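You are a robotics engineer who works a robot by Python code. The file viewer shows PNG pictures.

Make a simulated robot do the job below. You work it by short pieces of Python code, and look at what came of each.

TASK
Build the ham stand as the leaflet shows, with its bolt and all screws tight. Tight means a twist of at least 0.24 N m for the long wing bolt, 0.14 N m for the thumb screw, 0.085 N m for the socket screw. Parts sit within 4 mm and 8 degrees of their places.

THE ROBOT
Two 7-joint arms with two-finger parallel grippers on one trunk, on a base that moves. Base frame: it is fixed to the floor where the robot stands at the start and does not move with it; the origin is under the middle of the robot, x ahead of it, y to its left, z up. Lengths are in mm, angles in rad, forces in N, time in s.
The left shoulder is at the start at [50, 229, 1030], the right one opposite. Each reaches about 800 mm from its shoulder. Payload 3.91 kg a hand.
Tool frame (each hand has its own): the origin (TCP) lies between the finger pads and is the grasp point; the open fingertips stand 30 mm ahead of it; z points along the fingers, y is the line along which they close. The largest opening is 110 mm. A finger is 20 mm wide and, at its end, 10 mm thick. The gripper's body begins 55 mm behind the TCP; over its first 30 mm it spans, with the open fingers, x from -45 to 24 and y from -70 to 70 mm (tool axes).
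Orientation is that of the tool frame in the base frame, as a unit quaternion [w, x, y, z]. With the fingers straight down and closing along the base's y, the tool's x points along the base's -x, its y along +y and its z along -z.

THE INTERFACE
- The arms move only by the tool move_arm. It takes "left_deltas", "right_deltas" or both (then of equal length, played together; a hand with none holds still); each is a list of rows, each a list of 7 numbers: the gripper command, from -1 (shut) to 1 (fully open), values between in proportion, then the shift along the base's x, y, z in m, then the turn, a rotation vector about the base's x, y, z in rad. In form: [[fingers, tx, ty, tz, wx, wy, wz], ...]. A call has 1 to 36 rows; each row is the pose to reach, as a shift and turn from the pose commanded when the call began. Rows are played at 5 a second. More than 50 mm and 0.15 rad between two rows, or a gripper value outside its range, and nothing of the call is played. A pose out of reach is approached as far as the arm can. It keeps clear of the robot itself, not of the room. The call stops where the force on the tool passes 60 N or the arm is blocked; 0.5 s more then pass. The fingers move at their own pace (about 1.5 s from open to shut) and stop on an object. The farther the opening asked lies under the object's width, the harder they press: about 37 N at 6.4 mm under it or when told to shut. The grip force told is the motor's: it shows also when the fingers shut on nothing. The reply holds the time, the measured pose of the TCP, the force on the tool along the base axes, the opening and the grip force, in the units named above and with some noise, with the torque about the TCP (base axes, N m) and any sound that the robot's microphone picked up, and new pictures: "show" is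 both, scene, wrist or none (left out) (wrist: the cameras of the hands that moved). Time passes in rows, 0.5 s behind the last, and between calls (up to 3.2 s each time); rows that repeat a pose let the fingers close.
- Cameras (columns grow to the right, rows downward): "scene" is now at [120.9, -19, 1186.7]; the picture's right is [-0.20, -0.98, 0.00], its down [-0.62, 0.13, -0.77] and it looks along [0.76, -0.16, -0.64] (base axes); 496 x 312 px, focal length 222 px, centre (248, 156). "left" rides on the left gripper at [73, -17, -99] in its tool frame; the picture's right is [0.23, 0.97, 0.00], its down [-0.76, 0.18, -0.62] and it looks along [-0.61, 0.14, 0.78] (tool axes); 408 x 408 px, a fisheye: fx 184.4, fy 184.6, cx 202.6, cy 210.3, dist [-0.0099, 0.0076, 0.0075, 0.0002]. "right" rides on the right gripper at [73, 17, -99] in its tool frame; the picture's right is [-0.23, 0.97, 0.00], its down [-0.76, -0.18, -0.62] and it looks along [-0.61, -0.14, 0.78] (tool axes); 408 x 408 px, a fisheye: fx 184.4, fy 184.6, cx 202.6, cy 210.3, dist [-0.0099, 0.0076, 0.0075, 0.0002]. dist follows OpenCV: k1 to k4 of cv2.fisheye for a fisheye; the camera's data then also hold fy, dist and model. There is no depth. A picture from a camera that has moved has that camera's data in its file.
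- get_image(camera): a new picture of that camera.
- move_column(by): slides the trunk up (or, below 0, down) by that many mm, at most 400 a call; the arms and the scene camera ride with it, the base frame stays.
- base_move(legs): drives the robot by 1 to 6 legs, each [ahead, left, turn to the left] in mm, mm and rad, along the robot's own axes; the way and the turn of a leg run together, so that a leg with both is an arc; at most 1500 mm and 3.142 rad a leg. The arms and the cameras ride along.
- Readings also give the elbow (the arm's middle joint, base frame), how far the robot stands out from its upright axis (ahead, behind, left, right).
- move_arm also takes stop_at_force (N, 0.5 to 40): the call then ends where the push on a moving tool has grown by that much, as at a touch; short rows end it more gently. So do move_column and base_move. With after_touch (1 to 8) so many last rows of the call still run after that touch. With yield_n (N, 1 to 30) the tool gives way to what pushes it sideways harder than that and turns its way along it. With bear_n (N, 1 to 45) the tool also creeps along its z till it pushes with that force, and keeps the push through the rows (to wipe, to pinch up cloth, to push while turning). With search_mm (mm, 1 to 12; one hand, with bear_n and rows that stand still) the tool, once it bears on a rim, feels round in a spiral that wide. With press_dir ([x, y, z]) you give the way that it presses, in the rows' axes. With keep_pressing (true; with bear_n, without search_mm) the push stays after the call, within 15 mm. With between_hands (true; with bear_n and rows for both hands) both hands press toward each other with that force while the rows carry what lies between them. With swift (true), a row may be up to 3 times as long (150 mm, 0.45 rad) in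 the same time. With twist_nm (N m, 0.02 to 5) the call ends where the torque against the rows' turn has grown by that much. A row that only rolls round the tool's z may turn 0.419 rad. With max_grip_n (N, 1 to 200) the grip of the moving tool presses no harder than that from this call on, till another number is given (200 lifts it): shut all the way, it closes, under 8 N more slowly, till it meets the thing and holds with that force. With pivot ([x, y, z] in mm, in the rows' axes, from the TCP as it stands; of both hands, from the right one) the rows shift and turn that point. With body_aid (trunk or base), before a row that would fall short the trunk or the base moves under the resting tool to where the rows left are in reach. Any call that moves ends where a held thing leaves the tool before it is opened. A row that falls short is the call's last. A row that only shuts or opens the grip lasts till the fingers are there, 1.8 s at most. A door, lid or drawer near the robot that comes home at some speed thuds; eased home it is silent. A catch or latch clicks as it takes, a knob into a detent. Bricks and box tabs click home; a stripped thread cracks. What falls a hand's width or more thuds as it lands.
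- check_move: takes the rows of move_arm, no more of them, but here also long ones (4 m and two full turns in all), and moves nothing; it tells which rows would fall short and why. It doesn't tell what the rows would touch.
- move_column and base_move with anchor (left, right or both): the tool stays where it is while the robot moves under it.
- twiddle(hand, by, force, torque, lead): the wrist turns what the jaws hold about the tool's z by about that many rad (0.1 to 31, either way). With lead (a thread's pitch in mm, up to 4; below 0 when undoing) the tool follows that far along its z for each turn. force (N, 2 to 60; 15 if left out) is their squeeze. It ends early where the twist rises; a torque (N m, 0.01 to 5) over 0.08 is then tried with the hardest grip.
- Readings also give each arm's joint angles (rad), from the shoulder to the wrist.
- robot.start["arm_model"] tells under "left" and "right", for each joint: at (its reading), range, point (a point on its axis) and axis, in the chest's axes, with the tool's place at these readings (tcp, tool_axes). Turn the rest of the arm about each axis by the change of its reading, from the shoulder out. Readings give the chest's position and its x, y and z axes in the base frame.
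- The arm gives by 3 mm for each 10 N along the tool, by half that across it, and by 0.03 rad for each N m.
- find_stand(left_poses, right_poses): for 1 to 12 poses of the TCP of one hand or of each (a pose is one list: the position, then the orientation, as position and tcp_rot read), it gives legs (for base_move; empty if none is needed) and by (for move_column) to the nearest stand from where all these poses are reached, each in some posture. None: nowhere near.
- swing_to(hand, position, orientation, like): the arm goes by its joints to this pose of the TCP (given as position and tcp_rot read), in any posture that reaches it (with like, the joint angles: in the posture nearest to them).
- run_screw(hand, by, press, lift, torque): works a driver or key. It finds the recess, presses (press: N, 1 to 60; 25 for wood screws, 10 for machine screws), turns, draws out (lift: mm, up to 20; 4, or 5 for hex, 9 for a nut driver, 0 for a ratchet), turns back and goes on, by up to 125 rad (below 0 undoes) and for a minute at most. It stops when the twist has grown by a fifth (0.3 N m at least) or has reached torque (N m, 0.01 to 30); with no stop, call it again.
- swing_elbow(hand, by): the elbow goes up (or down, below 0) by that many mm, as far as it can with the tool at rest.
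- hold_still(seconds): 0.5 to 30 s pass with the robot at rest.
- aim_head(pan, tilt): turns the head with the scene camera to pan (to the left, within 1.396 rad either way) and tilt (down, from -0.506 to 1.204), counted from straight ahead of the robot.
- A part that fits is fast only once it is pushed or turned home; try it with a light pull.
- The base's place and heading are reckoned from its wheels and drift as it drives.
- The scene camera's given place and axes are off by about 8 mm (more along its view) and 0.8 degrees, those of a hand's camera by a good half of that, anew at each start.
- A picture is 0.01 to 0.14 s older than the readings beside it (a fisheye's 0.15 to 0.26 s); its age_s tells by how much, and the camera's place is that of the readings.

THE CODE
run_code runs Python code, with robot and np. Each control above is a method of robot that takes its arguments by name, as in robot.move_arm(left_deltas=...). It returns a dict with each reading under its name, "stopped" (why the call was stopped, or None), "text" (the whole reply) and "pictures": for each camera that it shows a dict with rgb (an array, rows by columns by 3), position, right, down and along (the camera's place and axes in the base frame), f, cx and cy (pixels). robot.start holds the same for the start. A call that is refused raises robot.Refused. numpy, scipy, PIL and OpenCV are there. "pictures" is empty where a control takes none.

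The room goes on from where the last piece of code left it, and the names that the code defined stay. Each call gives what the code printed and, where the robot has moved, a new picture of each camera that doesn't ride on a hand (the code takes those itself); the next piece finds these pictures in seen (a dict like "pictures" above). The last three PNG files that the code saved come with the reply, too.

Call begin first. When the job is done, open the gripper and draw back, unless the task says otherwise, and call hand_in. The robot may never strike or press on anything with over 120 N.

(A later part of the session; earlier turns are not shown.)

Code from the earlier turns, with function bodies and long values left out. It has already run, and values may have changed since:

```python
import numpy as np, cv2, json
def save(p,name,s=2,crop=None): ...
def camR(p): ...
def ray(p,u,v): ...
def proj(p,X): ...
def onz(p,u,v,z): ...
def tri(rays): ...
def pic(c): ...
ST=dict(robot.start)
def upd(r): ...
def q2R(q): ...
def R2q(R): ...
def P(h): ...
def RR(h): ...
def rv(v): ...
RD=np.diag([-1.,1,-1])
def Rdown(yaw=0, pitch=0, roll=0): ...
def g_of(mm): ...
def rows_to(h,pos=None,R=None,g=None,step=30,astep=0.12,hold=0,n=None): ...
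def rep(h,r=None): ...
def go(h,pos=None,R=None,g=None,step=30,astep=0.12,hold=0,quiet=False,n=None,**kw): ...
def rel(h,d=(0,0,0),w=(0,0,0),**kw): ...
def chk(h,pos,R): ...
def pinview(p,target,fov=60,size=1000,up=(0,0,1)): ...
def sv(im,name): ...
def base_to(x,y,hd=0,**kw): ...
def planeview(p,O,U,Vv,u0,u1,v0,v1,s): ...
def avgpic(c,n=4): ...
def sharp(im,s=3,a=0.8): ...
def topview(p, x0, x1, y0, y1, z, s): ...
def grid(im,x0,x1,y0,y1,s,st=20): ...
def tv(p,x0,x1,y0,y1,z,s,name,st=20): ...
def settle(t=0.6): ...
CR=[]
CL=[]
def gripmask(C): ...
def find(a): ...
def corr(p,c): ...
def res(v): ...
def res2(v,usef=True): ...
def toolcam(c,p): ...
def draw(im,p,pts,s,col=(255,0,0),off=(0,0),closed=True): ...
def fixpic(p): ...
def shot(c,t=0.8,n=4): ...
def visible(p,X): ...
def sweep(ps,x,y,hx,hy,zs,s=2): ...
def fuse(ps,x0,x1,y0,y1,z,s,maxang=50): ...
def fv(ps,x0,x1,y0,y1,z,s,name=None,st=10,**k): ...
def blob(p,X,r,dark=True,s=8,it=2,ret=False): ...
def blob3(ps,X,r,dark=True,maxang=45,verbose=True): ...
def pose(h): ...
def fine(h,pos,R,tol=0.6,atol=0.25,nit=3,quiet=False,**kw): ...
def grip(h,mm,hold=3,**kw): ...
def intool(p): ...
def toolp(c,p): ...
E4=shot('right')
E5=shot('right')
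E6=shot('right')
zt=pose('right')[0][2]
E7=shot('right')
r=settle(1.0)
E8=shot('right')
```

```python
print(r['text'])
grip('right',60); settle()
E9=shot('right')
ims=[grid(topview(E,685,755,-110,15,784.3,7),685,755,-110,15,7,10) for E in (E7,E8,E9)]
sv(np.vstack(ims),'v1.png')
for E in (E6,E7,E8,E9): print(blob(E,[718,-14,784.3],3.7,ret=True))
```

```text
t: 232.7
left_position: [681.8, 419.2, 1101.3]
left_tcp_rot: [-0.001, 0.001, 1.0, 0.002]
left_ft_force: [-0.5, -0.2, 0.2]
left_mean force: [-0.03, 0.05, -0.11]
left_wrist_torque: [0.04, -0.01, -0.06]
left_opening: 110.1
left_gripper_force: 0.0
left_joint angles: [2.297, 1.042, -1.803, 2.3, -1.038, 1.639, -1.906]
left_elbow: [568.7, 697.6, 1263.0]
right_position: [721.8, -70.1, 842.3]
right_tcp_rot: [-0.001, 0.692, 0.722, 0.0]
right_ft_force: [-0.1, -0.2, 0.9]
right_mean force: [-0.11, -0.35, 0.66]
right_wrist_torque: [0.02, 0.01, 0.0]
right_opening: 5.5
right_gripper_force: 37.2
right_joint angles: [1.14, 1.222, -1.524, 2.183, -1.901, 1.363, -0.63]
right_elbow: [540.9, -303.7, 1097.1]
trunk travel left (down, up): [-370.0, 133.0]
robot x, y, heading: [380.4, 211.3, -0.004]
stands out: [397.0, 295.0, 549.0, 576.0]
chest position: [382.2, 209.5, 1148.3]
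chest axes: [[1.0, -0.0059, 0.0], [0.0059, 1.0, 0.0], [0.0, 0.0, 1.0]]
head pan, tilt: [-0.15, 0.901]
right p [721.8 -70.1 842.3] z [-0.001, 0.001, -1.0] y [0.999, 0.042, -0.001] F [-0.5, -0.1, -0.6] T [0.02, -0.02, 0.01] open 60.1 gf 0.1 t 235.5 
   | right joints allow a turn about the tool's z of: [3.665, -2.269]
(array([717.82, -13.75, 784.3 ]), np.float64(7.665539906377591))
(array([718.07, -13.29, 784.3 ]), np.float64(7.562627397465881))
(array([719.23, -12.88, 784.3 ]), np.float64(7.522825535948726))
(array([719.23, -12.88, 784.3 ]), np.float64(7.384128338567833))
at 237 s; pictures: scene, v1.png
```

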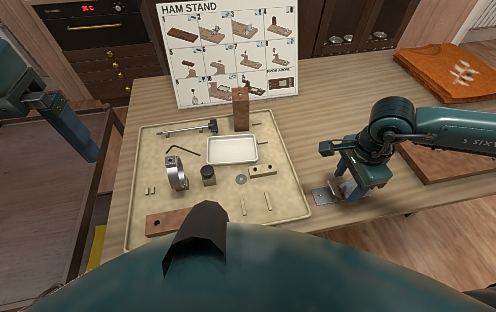

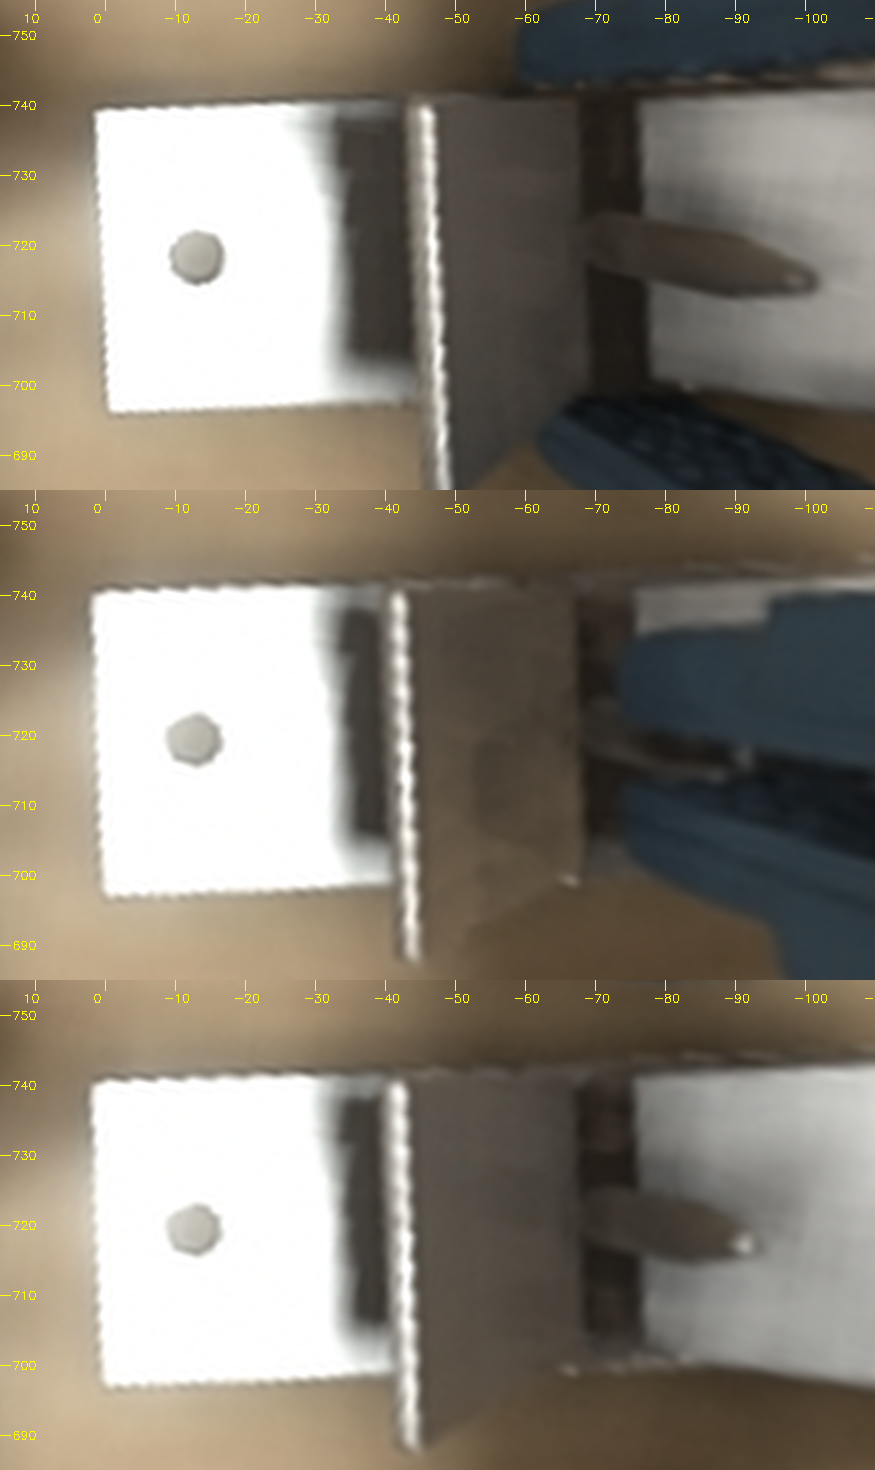

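```python
r=fine('right',[721.3,-71.5,825],Rdown(-87.6,0),g=g_of(54))
r=rel('right',[0,0,-18],step=1,stop_at_force=2.5); r=settle(); print(pose('right')[0],r['right_mean force'])
r=rel('right',[0,0,1.2],quiet=True)
grip('right',None); r=settle(); print(r['right_mean force'])
for i in range(6):
    r=rel('right',[0,0,1.0],quiet=True,hold=2); print(P('right'),r['right_mean force'],ST['right_opening'],ST['right_gripper_force'])
```

```text
fine right [721.54 -72.73 824.85] err [-0.24  1.23  0.15] [-0.09  0.   -0.04] F [-0.2, 0.01, -0.21] open 54.4
right p [720.5 -71.1 810.2] z [-0.001, 0.001, -1.0] y [0.999, 0.042, -0.001] F [0.3, 0.4, 0.9] T [-0.03, 0.01, 0.05] open 54.4 gf 0.0 t 245.8 STOP: stopped in row 17 (right hand): the force on the tool changed by as much as was asked; the commanded pose now lies on the row's line, as far along as the tool got
   | right joints allow a turn about the tool's z of: [3.665, -2.443]
   | stopped in row 17 (right hand): the force on the tool changed by as much as was asked; the commanded pose now lies on the row's line, as far along as the tool got
[719.97 -72.7  809.72] [0.14, -0.05, 0.18]
right p [719.7 -71.4 811.4] z [-0.001, 0.001, -1.0] y [0.999, 0.042, -0.001] F [-0.2, 0.4, 0.1] T [0.01, 0.0, 0.0] open 43.5 gf 36.5 t 248.0 
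   | right joints allow a turn about the tool's z of: [3.665, -2.443]
[0.12, 0.18, 0.06]
[719.9 -73.  811.6] [0.13, 0.31, -0.37] 43.5 37.0
[721.  -71.3 813.8] [0.3, -0.06, -1.59] 43.5 36.5
[721.4 -72.6 814.3] [-0.23, -0.36, -2.97] 43.5 37.1
[720.4 -72.6 814.3] [0.17, -0.15, -3.59] 43.5 36.7
[720.3 -72.4 817.1] [0.23, -0.11, -3.24] 43.5 36.0
[720.4 -71.7 816.8] [-0.03, -0.13, -3.37] 43.5 36.9
at 253 s; pictures: scene
```

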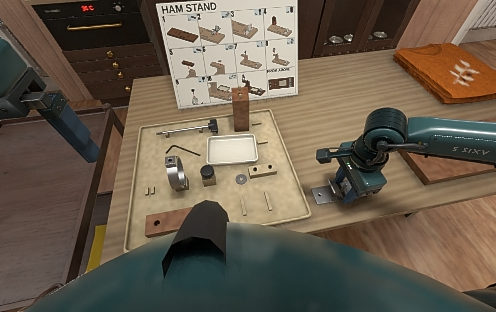

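```python
def hpos(E):
    q=toolcam('right',E); 
    # plane tool z=26.5 seen as a top view in a flipped tool frame
    F=np.diag([1.,-1,-1]); q['position']=F@q['position']; q['right'],q['down'],q['along']=(F@camR(q)).T
    return q
def chkhold():
    E=shot('right',0.5); q=hpos(E); b=blob(q,[58,0,-27],3.7,ret=True)
    print(b, proj(q,b[0]),ST['right_opening'],ST['right_mean force']); return E
F0=chkhold()
settle(5); F1=chkhold()
rows=[[-1,0,0,0.005,0,0,0],[-1,0,0,0.010,0,0,0],[-1,0,0,0.005,0,0,0],[-1,0,0,0,0,0,0],[-1,0,0,0.005,0,0,0],[-1,0,0.01,0.005,0,0,0],[-1,0,-0.01,0.005,0,0,0],[-1,0.01,0,0.005,0,0,0],[-1,-0.01,0,0.005,0,0,0],[-1,0,0,0,0,0,0]]
r=upd(robot.move_arm(right_deltas=rows)); rep('right',r); F2=chkhold()
sv(np.hstack([cv2.resize(E['rgb'][60:220,130:270],None,fx=4,fy=4,interpolation=cv2.INTER_CUBIC) for E in (E5,F0,F2)]),'v1.png')
```

```text
(array([ 59.76,  -0.46, -27.  ]), np.float64(7.297403826894734)) [178.42 106.96] 43.5 [-0.37, 0.14, -2.91]
(array([ 59.76,  -0.48, -27.  ]), np.float64(7.35191409915015)) [178.44 106.94] 43.5 [-0.02, 0.0, -2.99]
right p [721.5 -73.3 818.9] z [-0.003, -0.0, -1.0] y [0.999, 0.042, -0.003] F [-0.1, 1.9, -2.4] T [0.02, 0.03, -0.03] open 43.5 gf 36.9 t 261.8 
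   | right joints allow a turn about the tool's z of: [3.665, -2.443]
(array([ 59.83,  -0.5 , -27.  ]), np.float64(7.3794397284864255)) [178.44 106.85] 43.5 [-0.48, 0.03, -3.58]
at 262 s; pictures: scene, v1.png
```

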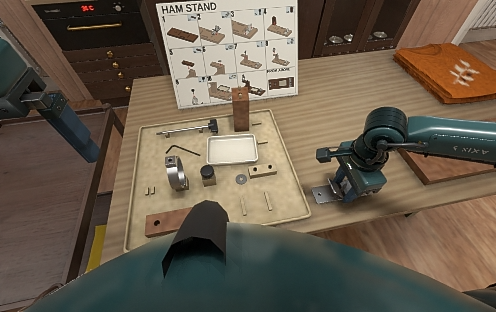

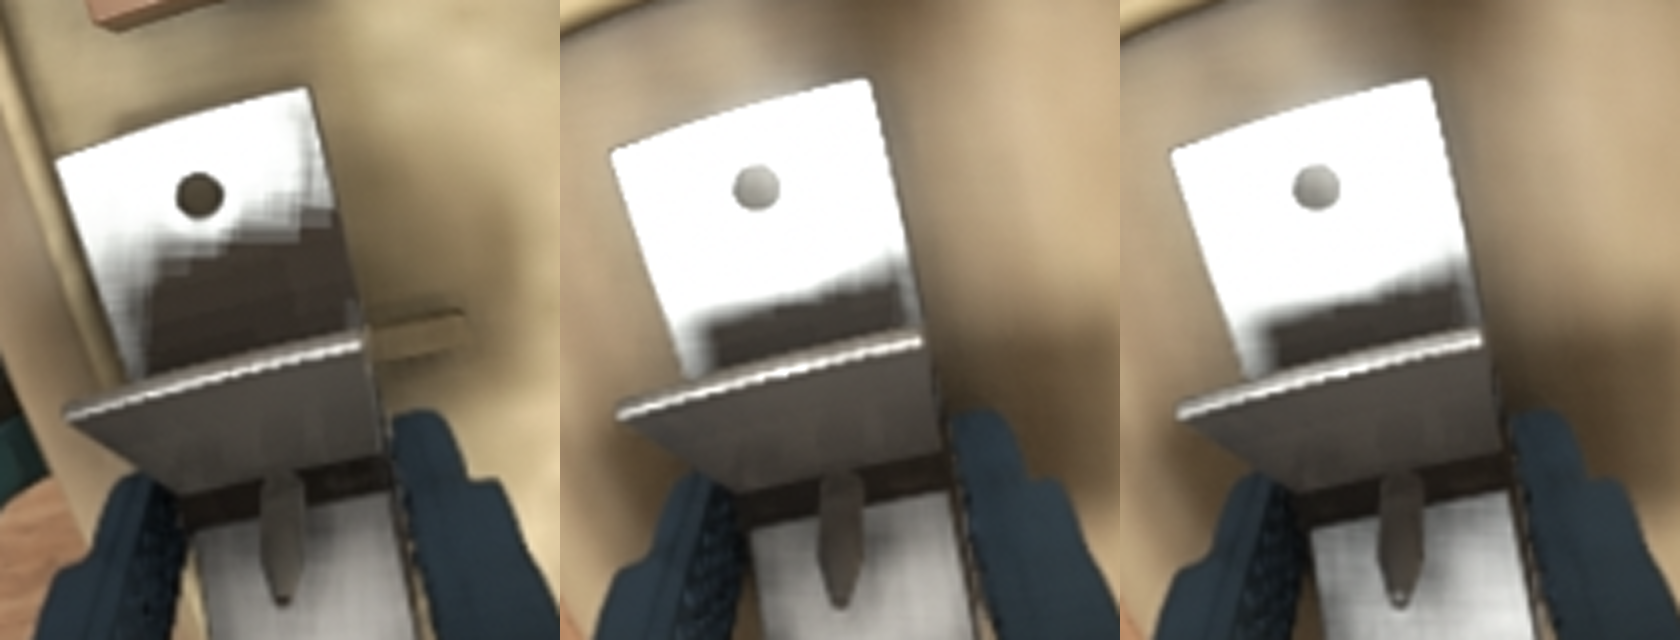

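```python
r=go('right',[790,-60,830],Rdown(3.3,0),astep=0.08); F3=chkhold()
r=go('right',[800,-50,878],step=8)
base_to(385,-395)
F4=chkhold(); rep('right'); save(F4,'r.png',2)
```

```text
right p [789.2 -58.8 827.8] z [-0.0, 0.004, -1.0] y [-0.052, 0.999, 0.004] F [-0.3, -0.4, -2.9] T [-0.01, 0.0, -0.02] open 43.5 gf 36.5 t 267.2 
   | right joints allow a turn about the tool's z of: [5.411, -0.698]
(array([ 60.  ,  -0.73, -27.  ]), np.float64(7.752786537128171)) [178.71 106.51] 43.5 [-0.2, -0.08, -3.25]
right p [799.1 -50.2 877.7] z [-0.0, 0.004, -1.0] y [-0.054, 0.999, 0.004] F [-0.3, -0.5, -2.8] T [0.02, -0.02, -0.01] open 43.5 gf 37.1 t 269.6 
   | right joints allow a turn about the tool's z of: [5.236, -0.698]
base [379.0, -410.6, -0.016] None
(array([ 59.94,  -0.82, -27.  ]), np.float64(7.37140008555683)) [178.87 106.56] 43.5 [0.01, -0.32, -3.32]
right p [ 795.  -675.8  877.8] z [-0.0, 0.004, -1.0] y [-0.042, 0.999, 0.004] F [0.4, -0.4, -2.6] T [0.01, 0.03, 0.0] open 43.5 gf 36.1 t 275.7
at 276 s; pictures: scene, r.png
```

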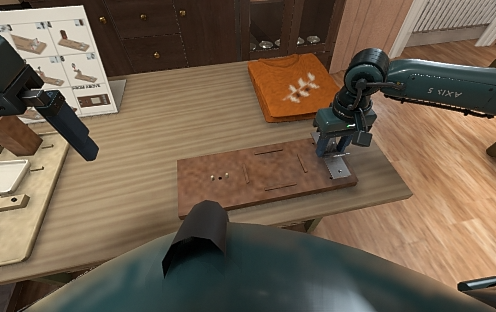

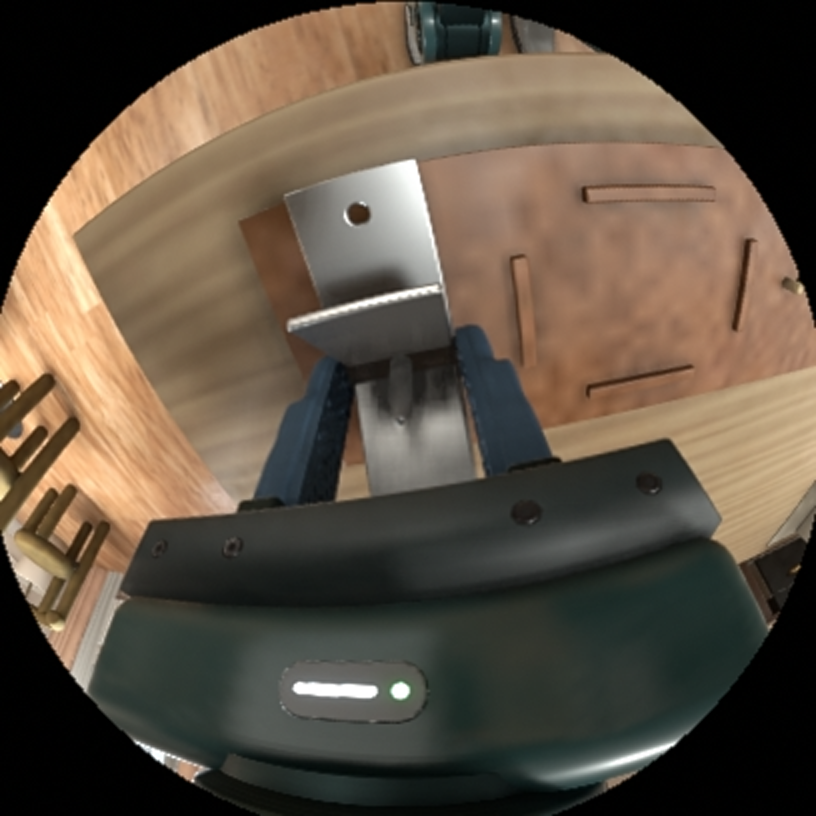

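```python
r=go('right',[815,-540,862],Rdown(3.3,0),step=15); G1=shot('right')
r=go('right',[815,-615,852],step=15); G2=shot('right')
ZB=807.0
for G in (G1,G2):
    print(G['tcp'],[blob(G,X,3.5,ret=True,it=4) for X in ([750.7,-668.2,ZB],[867,-661.4,ZB])])
print(blob(G1,[792.6,-394.7,ZB],4.2,ret=True,it=4))
tv(G1,700,910,-740,-360,ZB,4,'v1.png',10); tv(G2,700,910,-740,-540,ZB,5,'v2.png',10)
```

```text
right p [ 813.  -538.5  862.7] z [-0.002, -0.0, -1.0] y [-0.06, 0.998, 0.0] F [0.4, 0.2, -3.5] T [0.01, -0.01, 0.01] open 43.5 gf 36.5 t 278.2 
   | right joints allow a turn about the tool's z of: [5.236, -0.873]
right p [ 816.2 -616.   851.5] z [-0.002, 0.002, -1.0] y [-0.06, 0.998, 0.002] F [-0.5, 0.1, -2.5] T [0.01, 0.0, -0.03] open 43.5 gf 36.4 t 280.6 
   | right joints allow a turn about the tool's z of: [5.236, -0.698]
[ 812.75 -539.11  863.09] [(array([ 744.59, -664.43,  807.  ]), np.float64(9.204556948274092)), (array([ 859.7 , -667.55,  807.  ]), np.float64(5.75254966321446))]
[ 815.86 -615.4   850.8 ] [(array([ 747.59, -656.44,  807.  ]), np.float64(7.211839140602739)), (array([ 867.24, -659.22,  807.  ]), np.float64(7.749762963508904))]
(array([ 787.15, -398.9 ,  807.  ]), np.float64(8.93608867643479))
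at 281 s; pictures: scene, v1.png, v2.png
```

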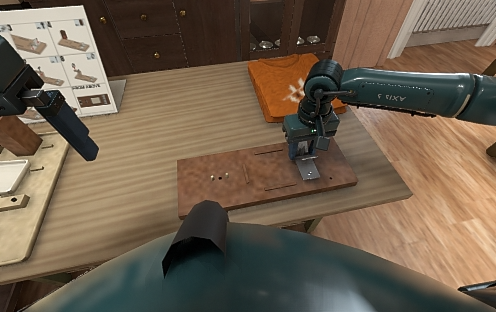

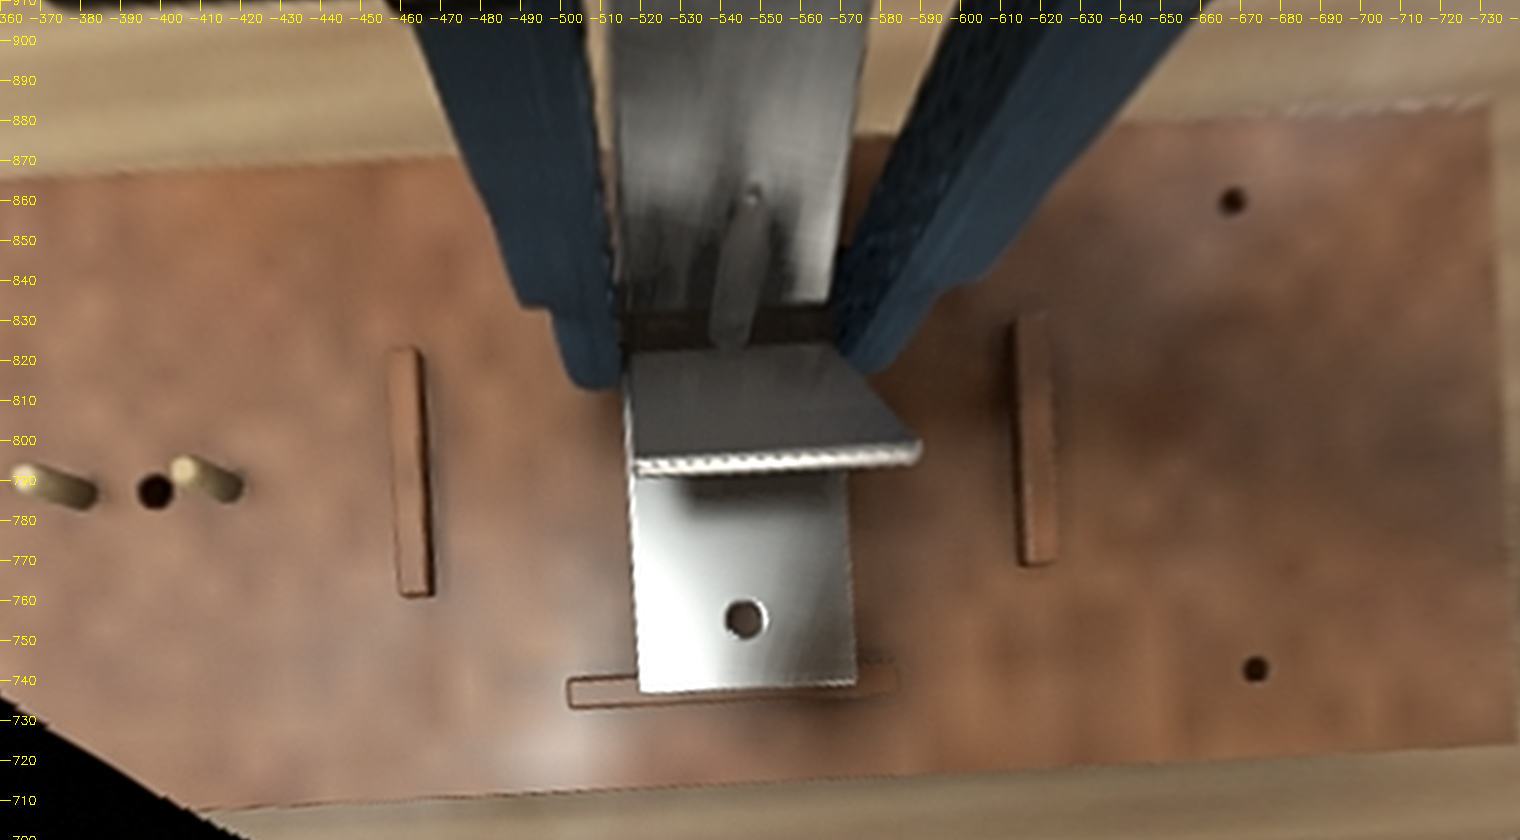

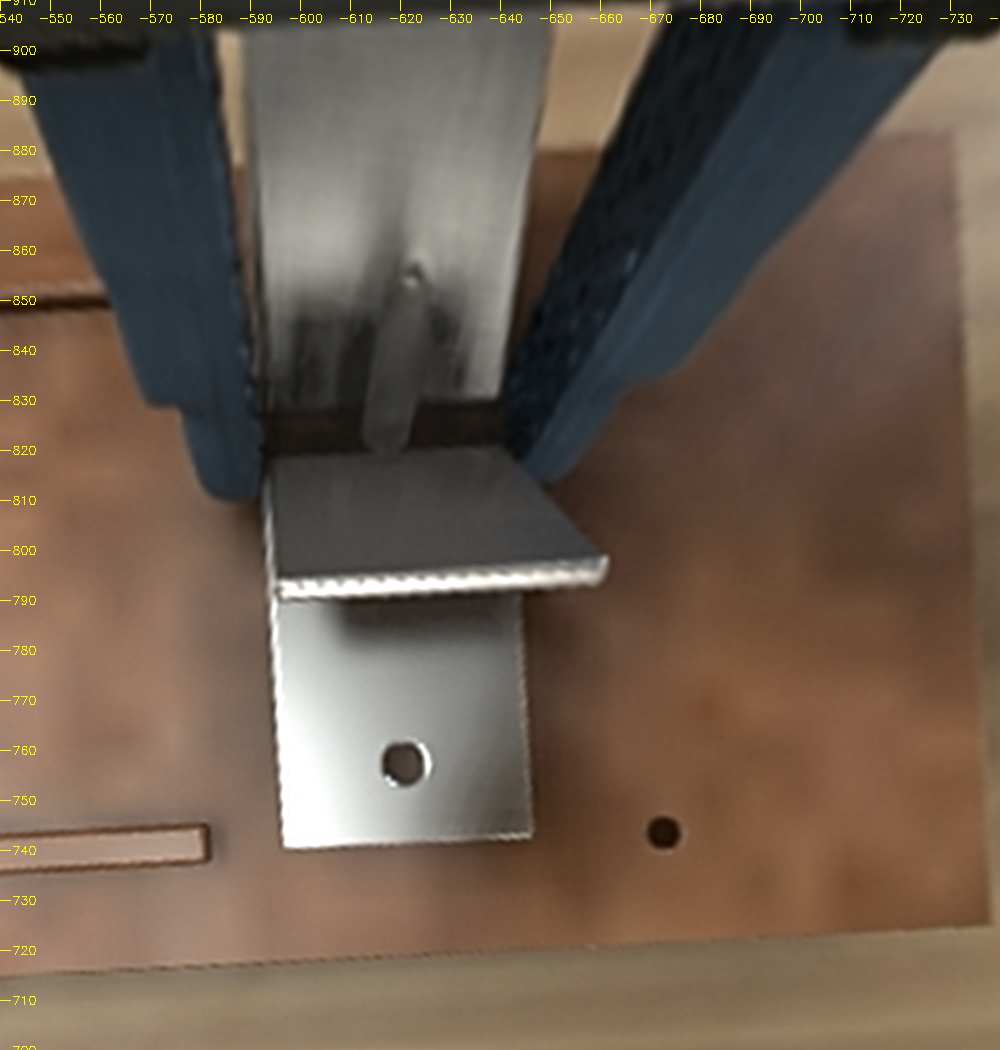

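```python
def findhole(p,X,r,rng=12,dark=True,s=4):
    X=np.array(X,float); h=rng+2*r
    im=topview(p,X[0]-h,X[0]+h,X[1]-h,X[1]+h,X[2],s).astype(np.float32).mean(2)
    n=int(1.9*r*s); v,u=np.mgrid[-n:n+1,-n:n+1]; t=np.clip(np.hypot(u,v)/s-r+0.5,0,1).astype(np.float32)
    m=cv2.matchTemplate(im,t if dark else 1-t,cv2.TM_CCOEFF_NORMED); _,mx,_,loc=cv2.minMaxLoc(m)
    Y=np.array([X[0]+h-(loc[1]+n)/s,X[1]+h-(loc[0]+n)/s,X[2]])
    b,d=blob(p,Y,r,dark,ret=True,it=2)
    return b,round(float(d),1),round(mx,2)
for G in (G1,G2): print(findhole(G,[743,-673,ZB],3.3))
print(findhole(G1,[860,-668,ZB],3.3))
Hn=np.array([743.2,-673.0,ZB]); Rt=Rdown(3.1,0)
tp=Hn-Rt@np.array([59.9,0.6,0]); tp[2]=842; print(tp)
r=go('right',tp+[0,0,8],Rt,step=15)
r=fine('right',tp,Rt)
G3=shot('right'); print(G3['tcp']); tv(G3,720,775,-705,-640,G3['tcp'][2]-27,16,'v1.png',5)
```

```text
(array([ 742.72, -673.77,  807.  ]), 6.3, 0.97)
(array([ 743.51, -672.58,  807.  ]), 6.6, 0.97)
(array([ 859.6, -668. ,  807. ]), 6.4, 0.93)
[ 803.04 -670.36  842.  ]
right p [ 804.1 -669.7  848.7] z [-0.0, 0.002, -1.0] y [-0.05, 0.999, 0.002] F [-0.6, -1.1, -3.9] T [-0.03, 0.02, 0.03] open 43.5 gf 36.4 t 282.6 
   | right joints allow a turn about the tool's z of: [5.411, -0.698]
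fine right [ 802.02 -670.44  842.49] err [ 1.03  0.08 -0.49] [-0.05 -0.11 -0.22] F [0.32, 0.14, -3.28] open 43.5
[ 802.02 -670.54  842.49]
at 288 s; pictures: scene, v1.png
```

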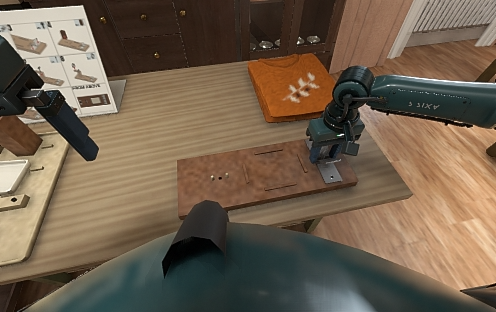

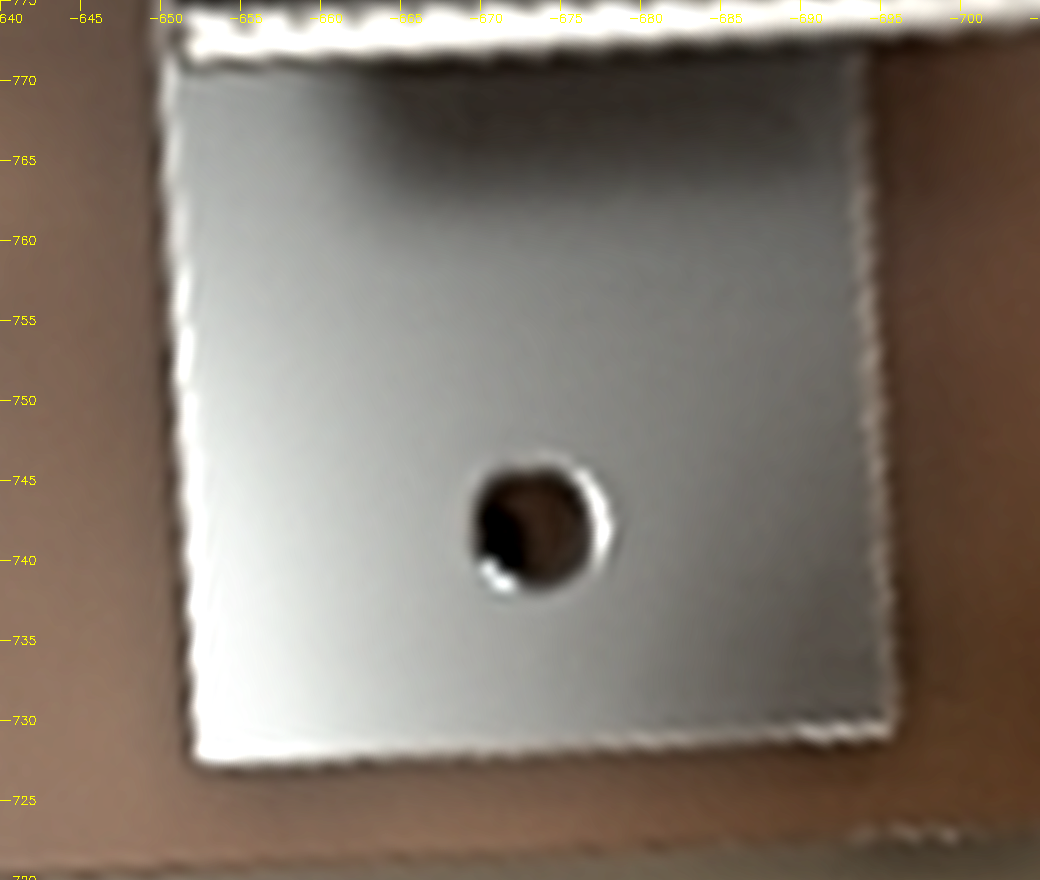

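```python
ims=[grid(sharp(topview(G,705,850,-760,-560,ZB,6),4,0.6),705,850,-760,-560,6,10) for G in (G2,G3)]
sv(np.vstack(ims),'v1.png'); print(G2['position'],G3['position'])
```

```text
[ 745.57 -600.87  947.44] [ 731.73 -656.    939.15]
at 288 s; pictures: v1.png
```

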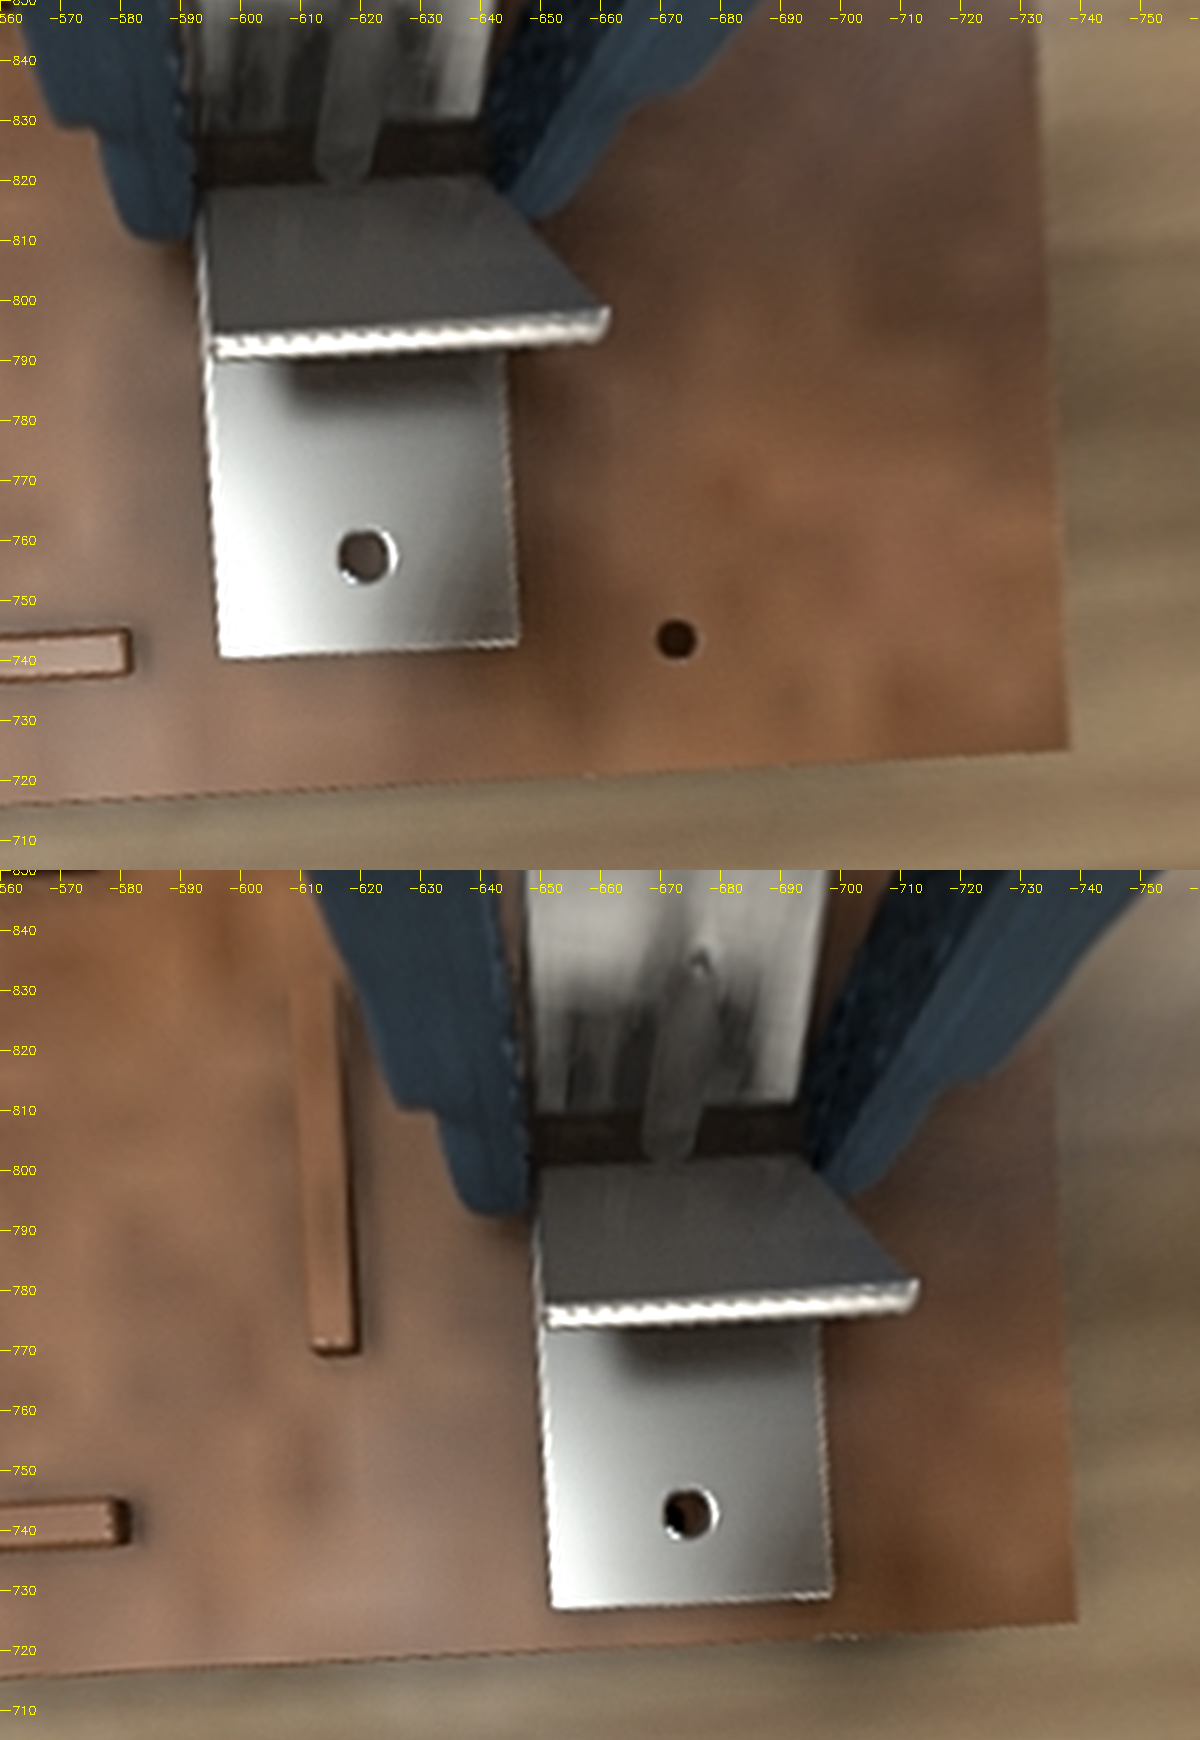

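```python
r=rel('right',[1.2,0,-2],quiet=True); G4=shot('right'); print(G4['tcp'])
r=rel('right',[0,0,-6],step=0.5,stop_at_force=4); r=settle(); print(r['right_mean force'])
G5=shot('right'); print(G5['tcp'])
ims=[grid(sharp(topview(G5,715,775,-750,-640,z,12),6,0.6),715,775,-750,-640,12,5) for z in (ZB,ZB+5)]
sv(np.vstack(ims),'v1.png')
```

```text
[ 803.02 -668.91  840.64]
right p [ 802.2 -670.3  839.4] z [-0.0, 0.002, -1.0] y [-0.058, 0.998, 0.002] F [-1.0, 0.7, -1.9] T [-0.03, -0.07, 0.01] open 43.5 gf 36.7 t 292.1 STOP: stopped in row 10 (right hand): the force on the tool changed by as much as was asked; the commanded pose now lies on the row's line, as far along as the tool got
   | right joints allow a turn about the tool's z of: [5.411, -0.698]
   | stopped in row 10 (right hand): the force on the tool changed by as much as was asked; the commanded pose now lies on the row's line, as far along as the tool got
[-0.32, -0.06, -2.45]
[ 802.65 -670.65  839.67]
at 293 s; pictures: scene, v1.png
```

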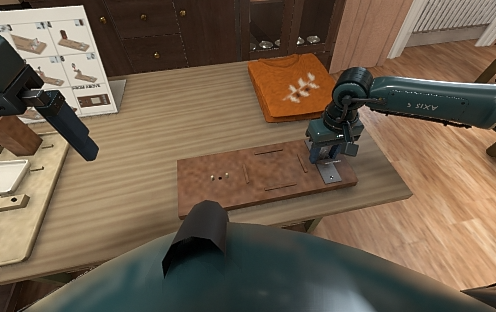

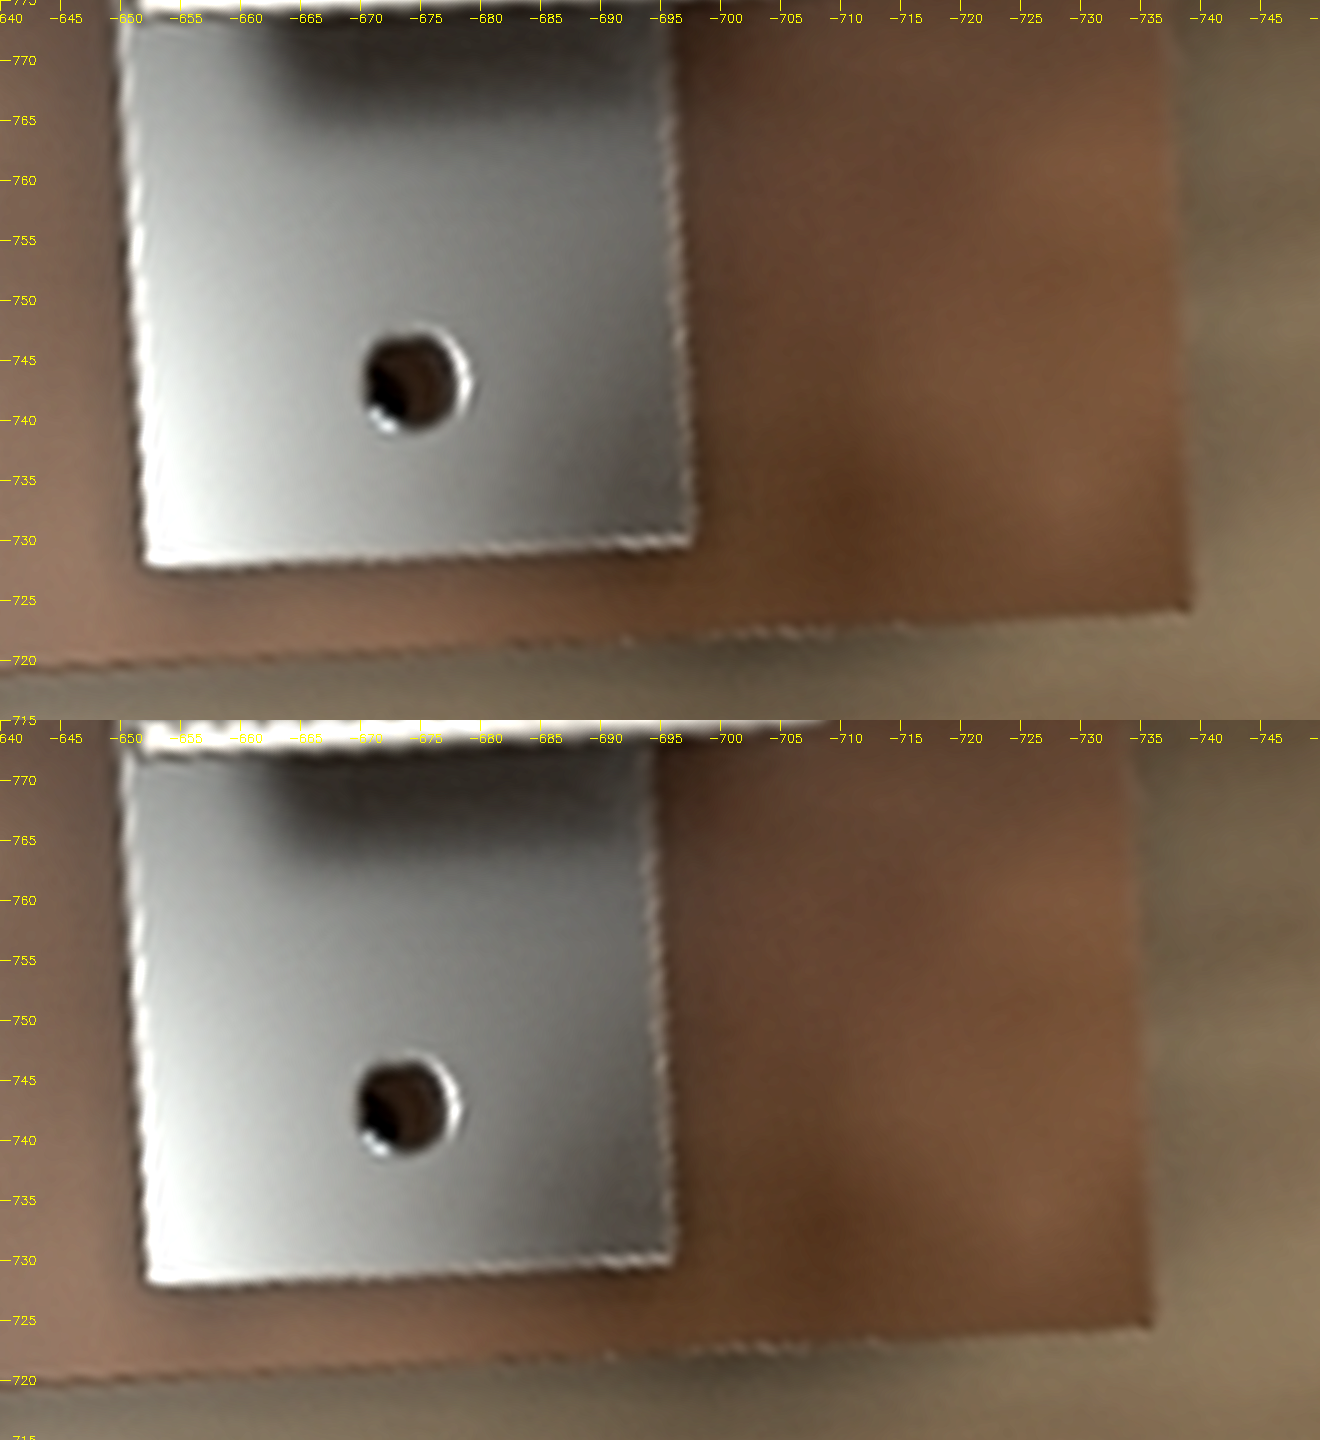

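```python
r=rel('right',[0,0,-1.0],quiet=True,hold=2); print(r['right_mean force'])
grip('right',50); grip('right',70,hold=1)
r=rel('right',[0,0,60],step=15)
def cam_over(h,X,height,R):
    q=toolcam(h,CR[0] if h=='right' else CL[0]); return np.array(X,float)+[0,0,height]-R@q['position']
out=[];HV=[]
for X,yaw in (([743,-673.7,812],3),([859.5,-667.8,812],3)):
    R=Rdown(yaw,0); tp=cam_over('right',X,175,R); print(tp)
    r=go('right',tp,R,g=1,quiet=True); G=shot('right'); HV.append(G); print(G['position'])
    out.append(grid(sharp(topview(G,X[0]-28,X[0]+28,X[1]-75,X[1]+30,812,13),6,0.6),X[0]-28,X[0]+28,X[1]-75,X[1]+30,13,5))
sv(np.vstack([o[:725,:1360] for o in out[::-1]]),'v1.png')
```

```text
[-0.51, -0.17, -0.21]
right p [ 803.5 -668.9  837.3] z [0.0, 0.0, -1.0] y [-0.058, 0.998, 0.0] F [-0.9, 0.6, 0.8] T [-0.02, 0.01, -0.01] open 49.6 gf 0.0 t 295.3 
   | right joints allow a turn about the tool's z of: [5.411, -0.698]
right p [ 803.5 -669.   837.3] z [0.0, 0.0, -1.0] y [-0.058, 0.998, 0.0] F [0.1, 0.4, -0.3] T [0.03, 0.05, 0.03] open 69.6 gf 0.0 t 296.3 
   | right joints allow a turn about the tool's z of: [5.411, -0.698]
right p [ 802.8 -670.   898.3] z [0.0, 0.0, -1.0] y [-0.058, 0.998, 0.0] F [-1.1, 0.0, 0.3] T [0.02, 0.0, 0.0] open 69.6 gf 0.1 t 297.5 
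   | right joints allow a turn about the tool's z of: [5.236, -0.698]
[ 813.4  -688.71  890.5 ]
[ 743.84 -673.65  986.77]
[ 929.9  -682.81  890.5 ]
[ 859.54 -668.2   988.21]
at 301 s; pictures: scene, v1.png
```

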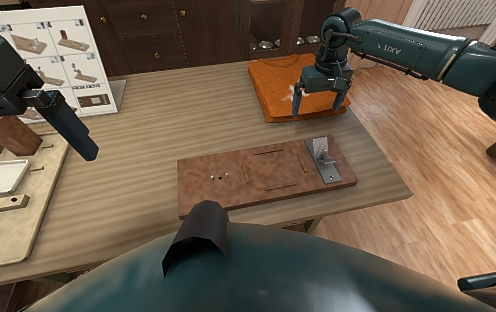

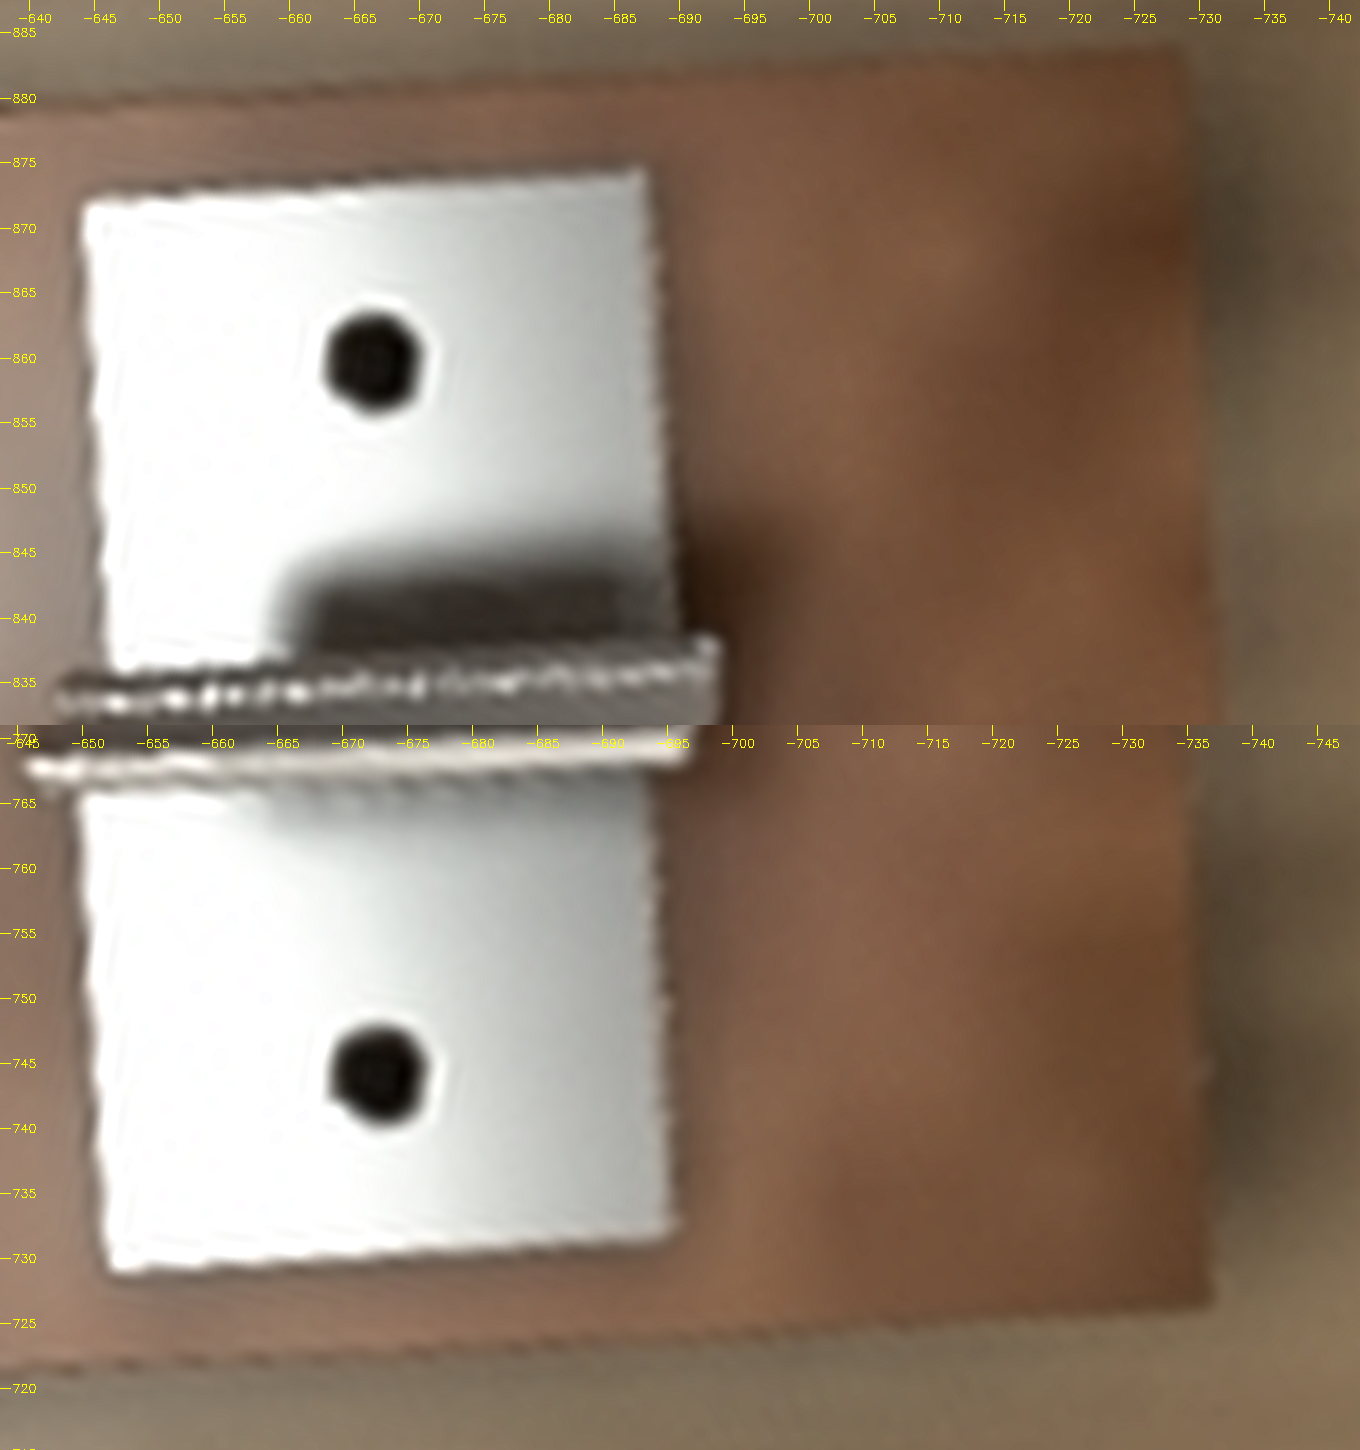

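```python
r=go('right',[780,-620,1000],RD,quiet=True)
base_to(385,130)
R=Rdown(0,0)
r=go('right',[860,95,900],R,g=g_of(30),quiet=True); H1=shot('right')
r=go('right',[807,95,880],R,quiet=True); H2=shot('right')
sv(np.vstack([grid(sharp(topview(G,770,840,50,200,809.5,9),5,0.6),770,840,50,200,9,10) for G in (H1,H2)]),'v1.png')
for G in (H1,H2): print(G['position'],findhole(G,[806,95,807],5.2),findhole(G,[804,135,807],5.2))
```

```text
base [381.7, 130.6, -0.015] None
[791.52 113.83 994.04] (array([802.79,  89.92, 807.  ]), 10.0, 0.95) (array([800.91, 130.34, 807.  ]), 10.3, 0.9)
[737.22 114.11 977.69] (array([802.32,  90.91, 807.  ]), 10.3, 0.91) (array([800.44, 130.92, 807.  ]), 10.3, 0.94)
at 313 s; pictures: scene, v1.png
```

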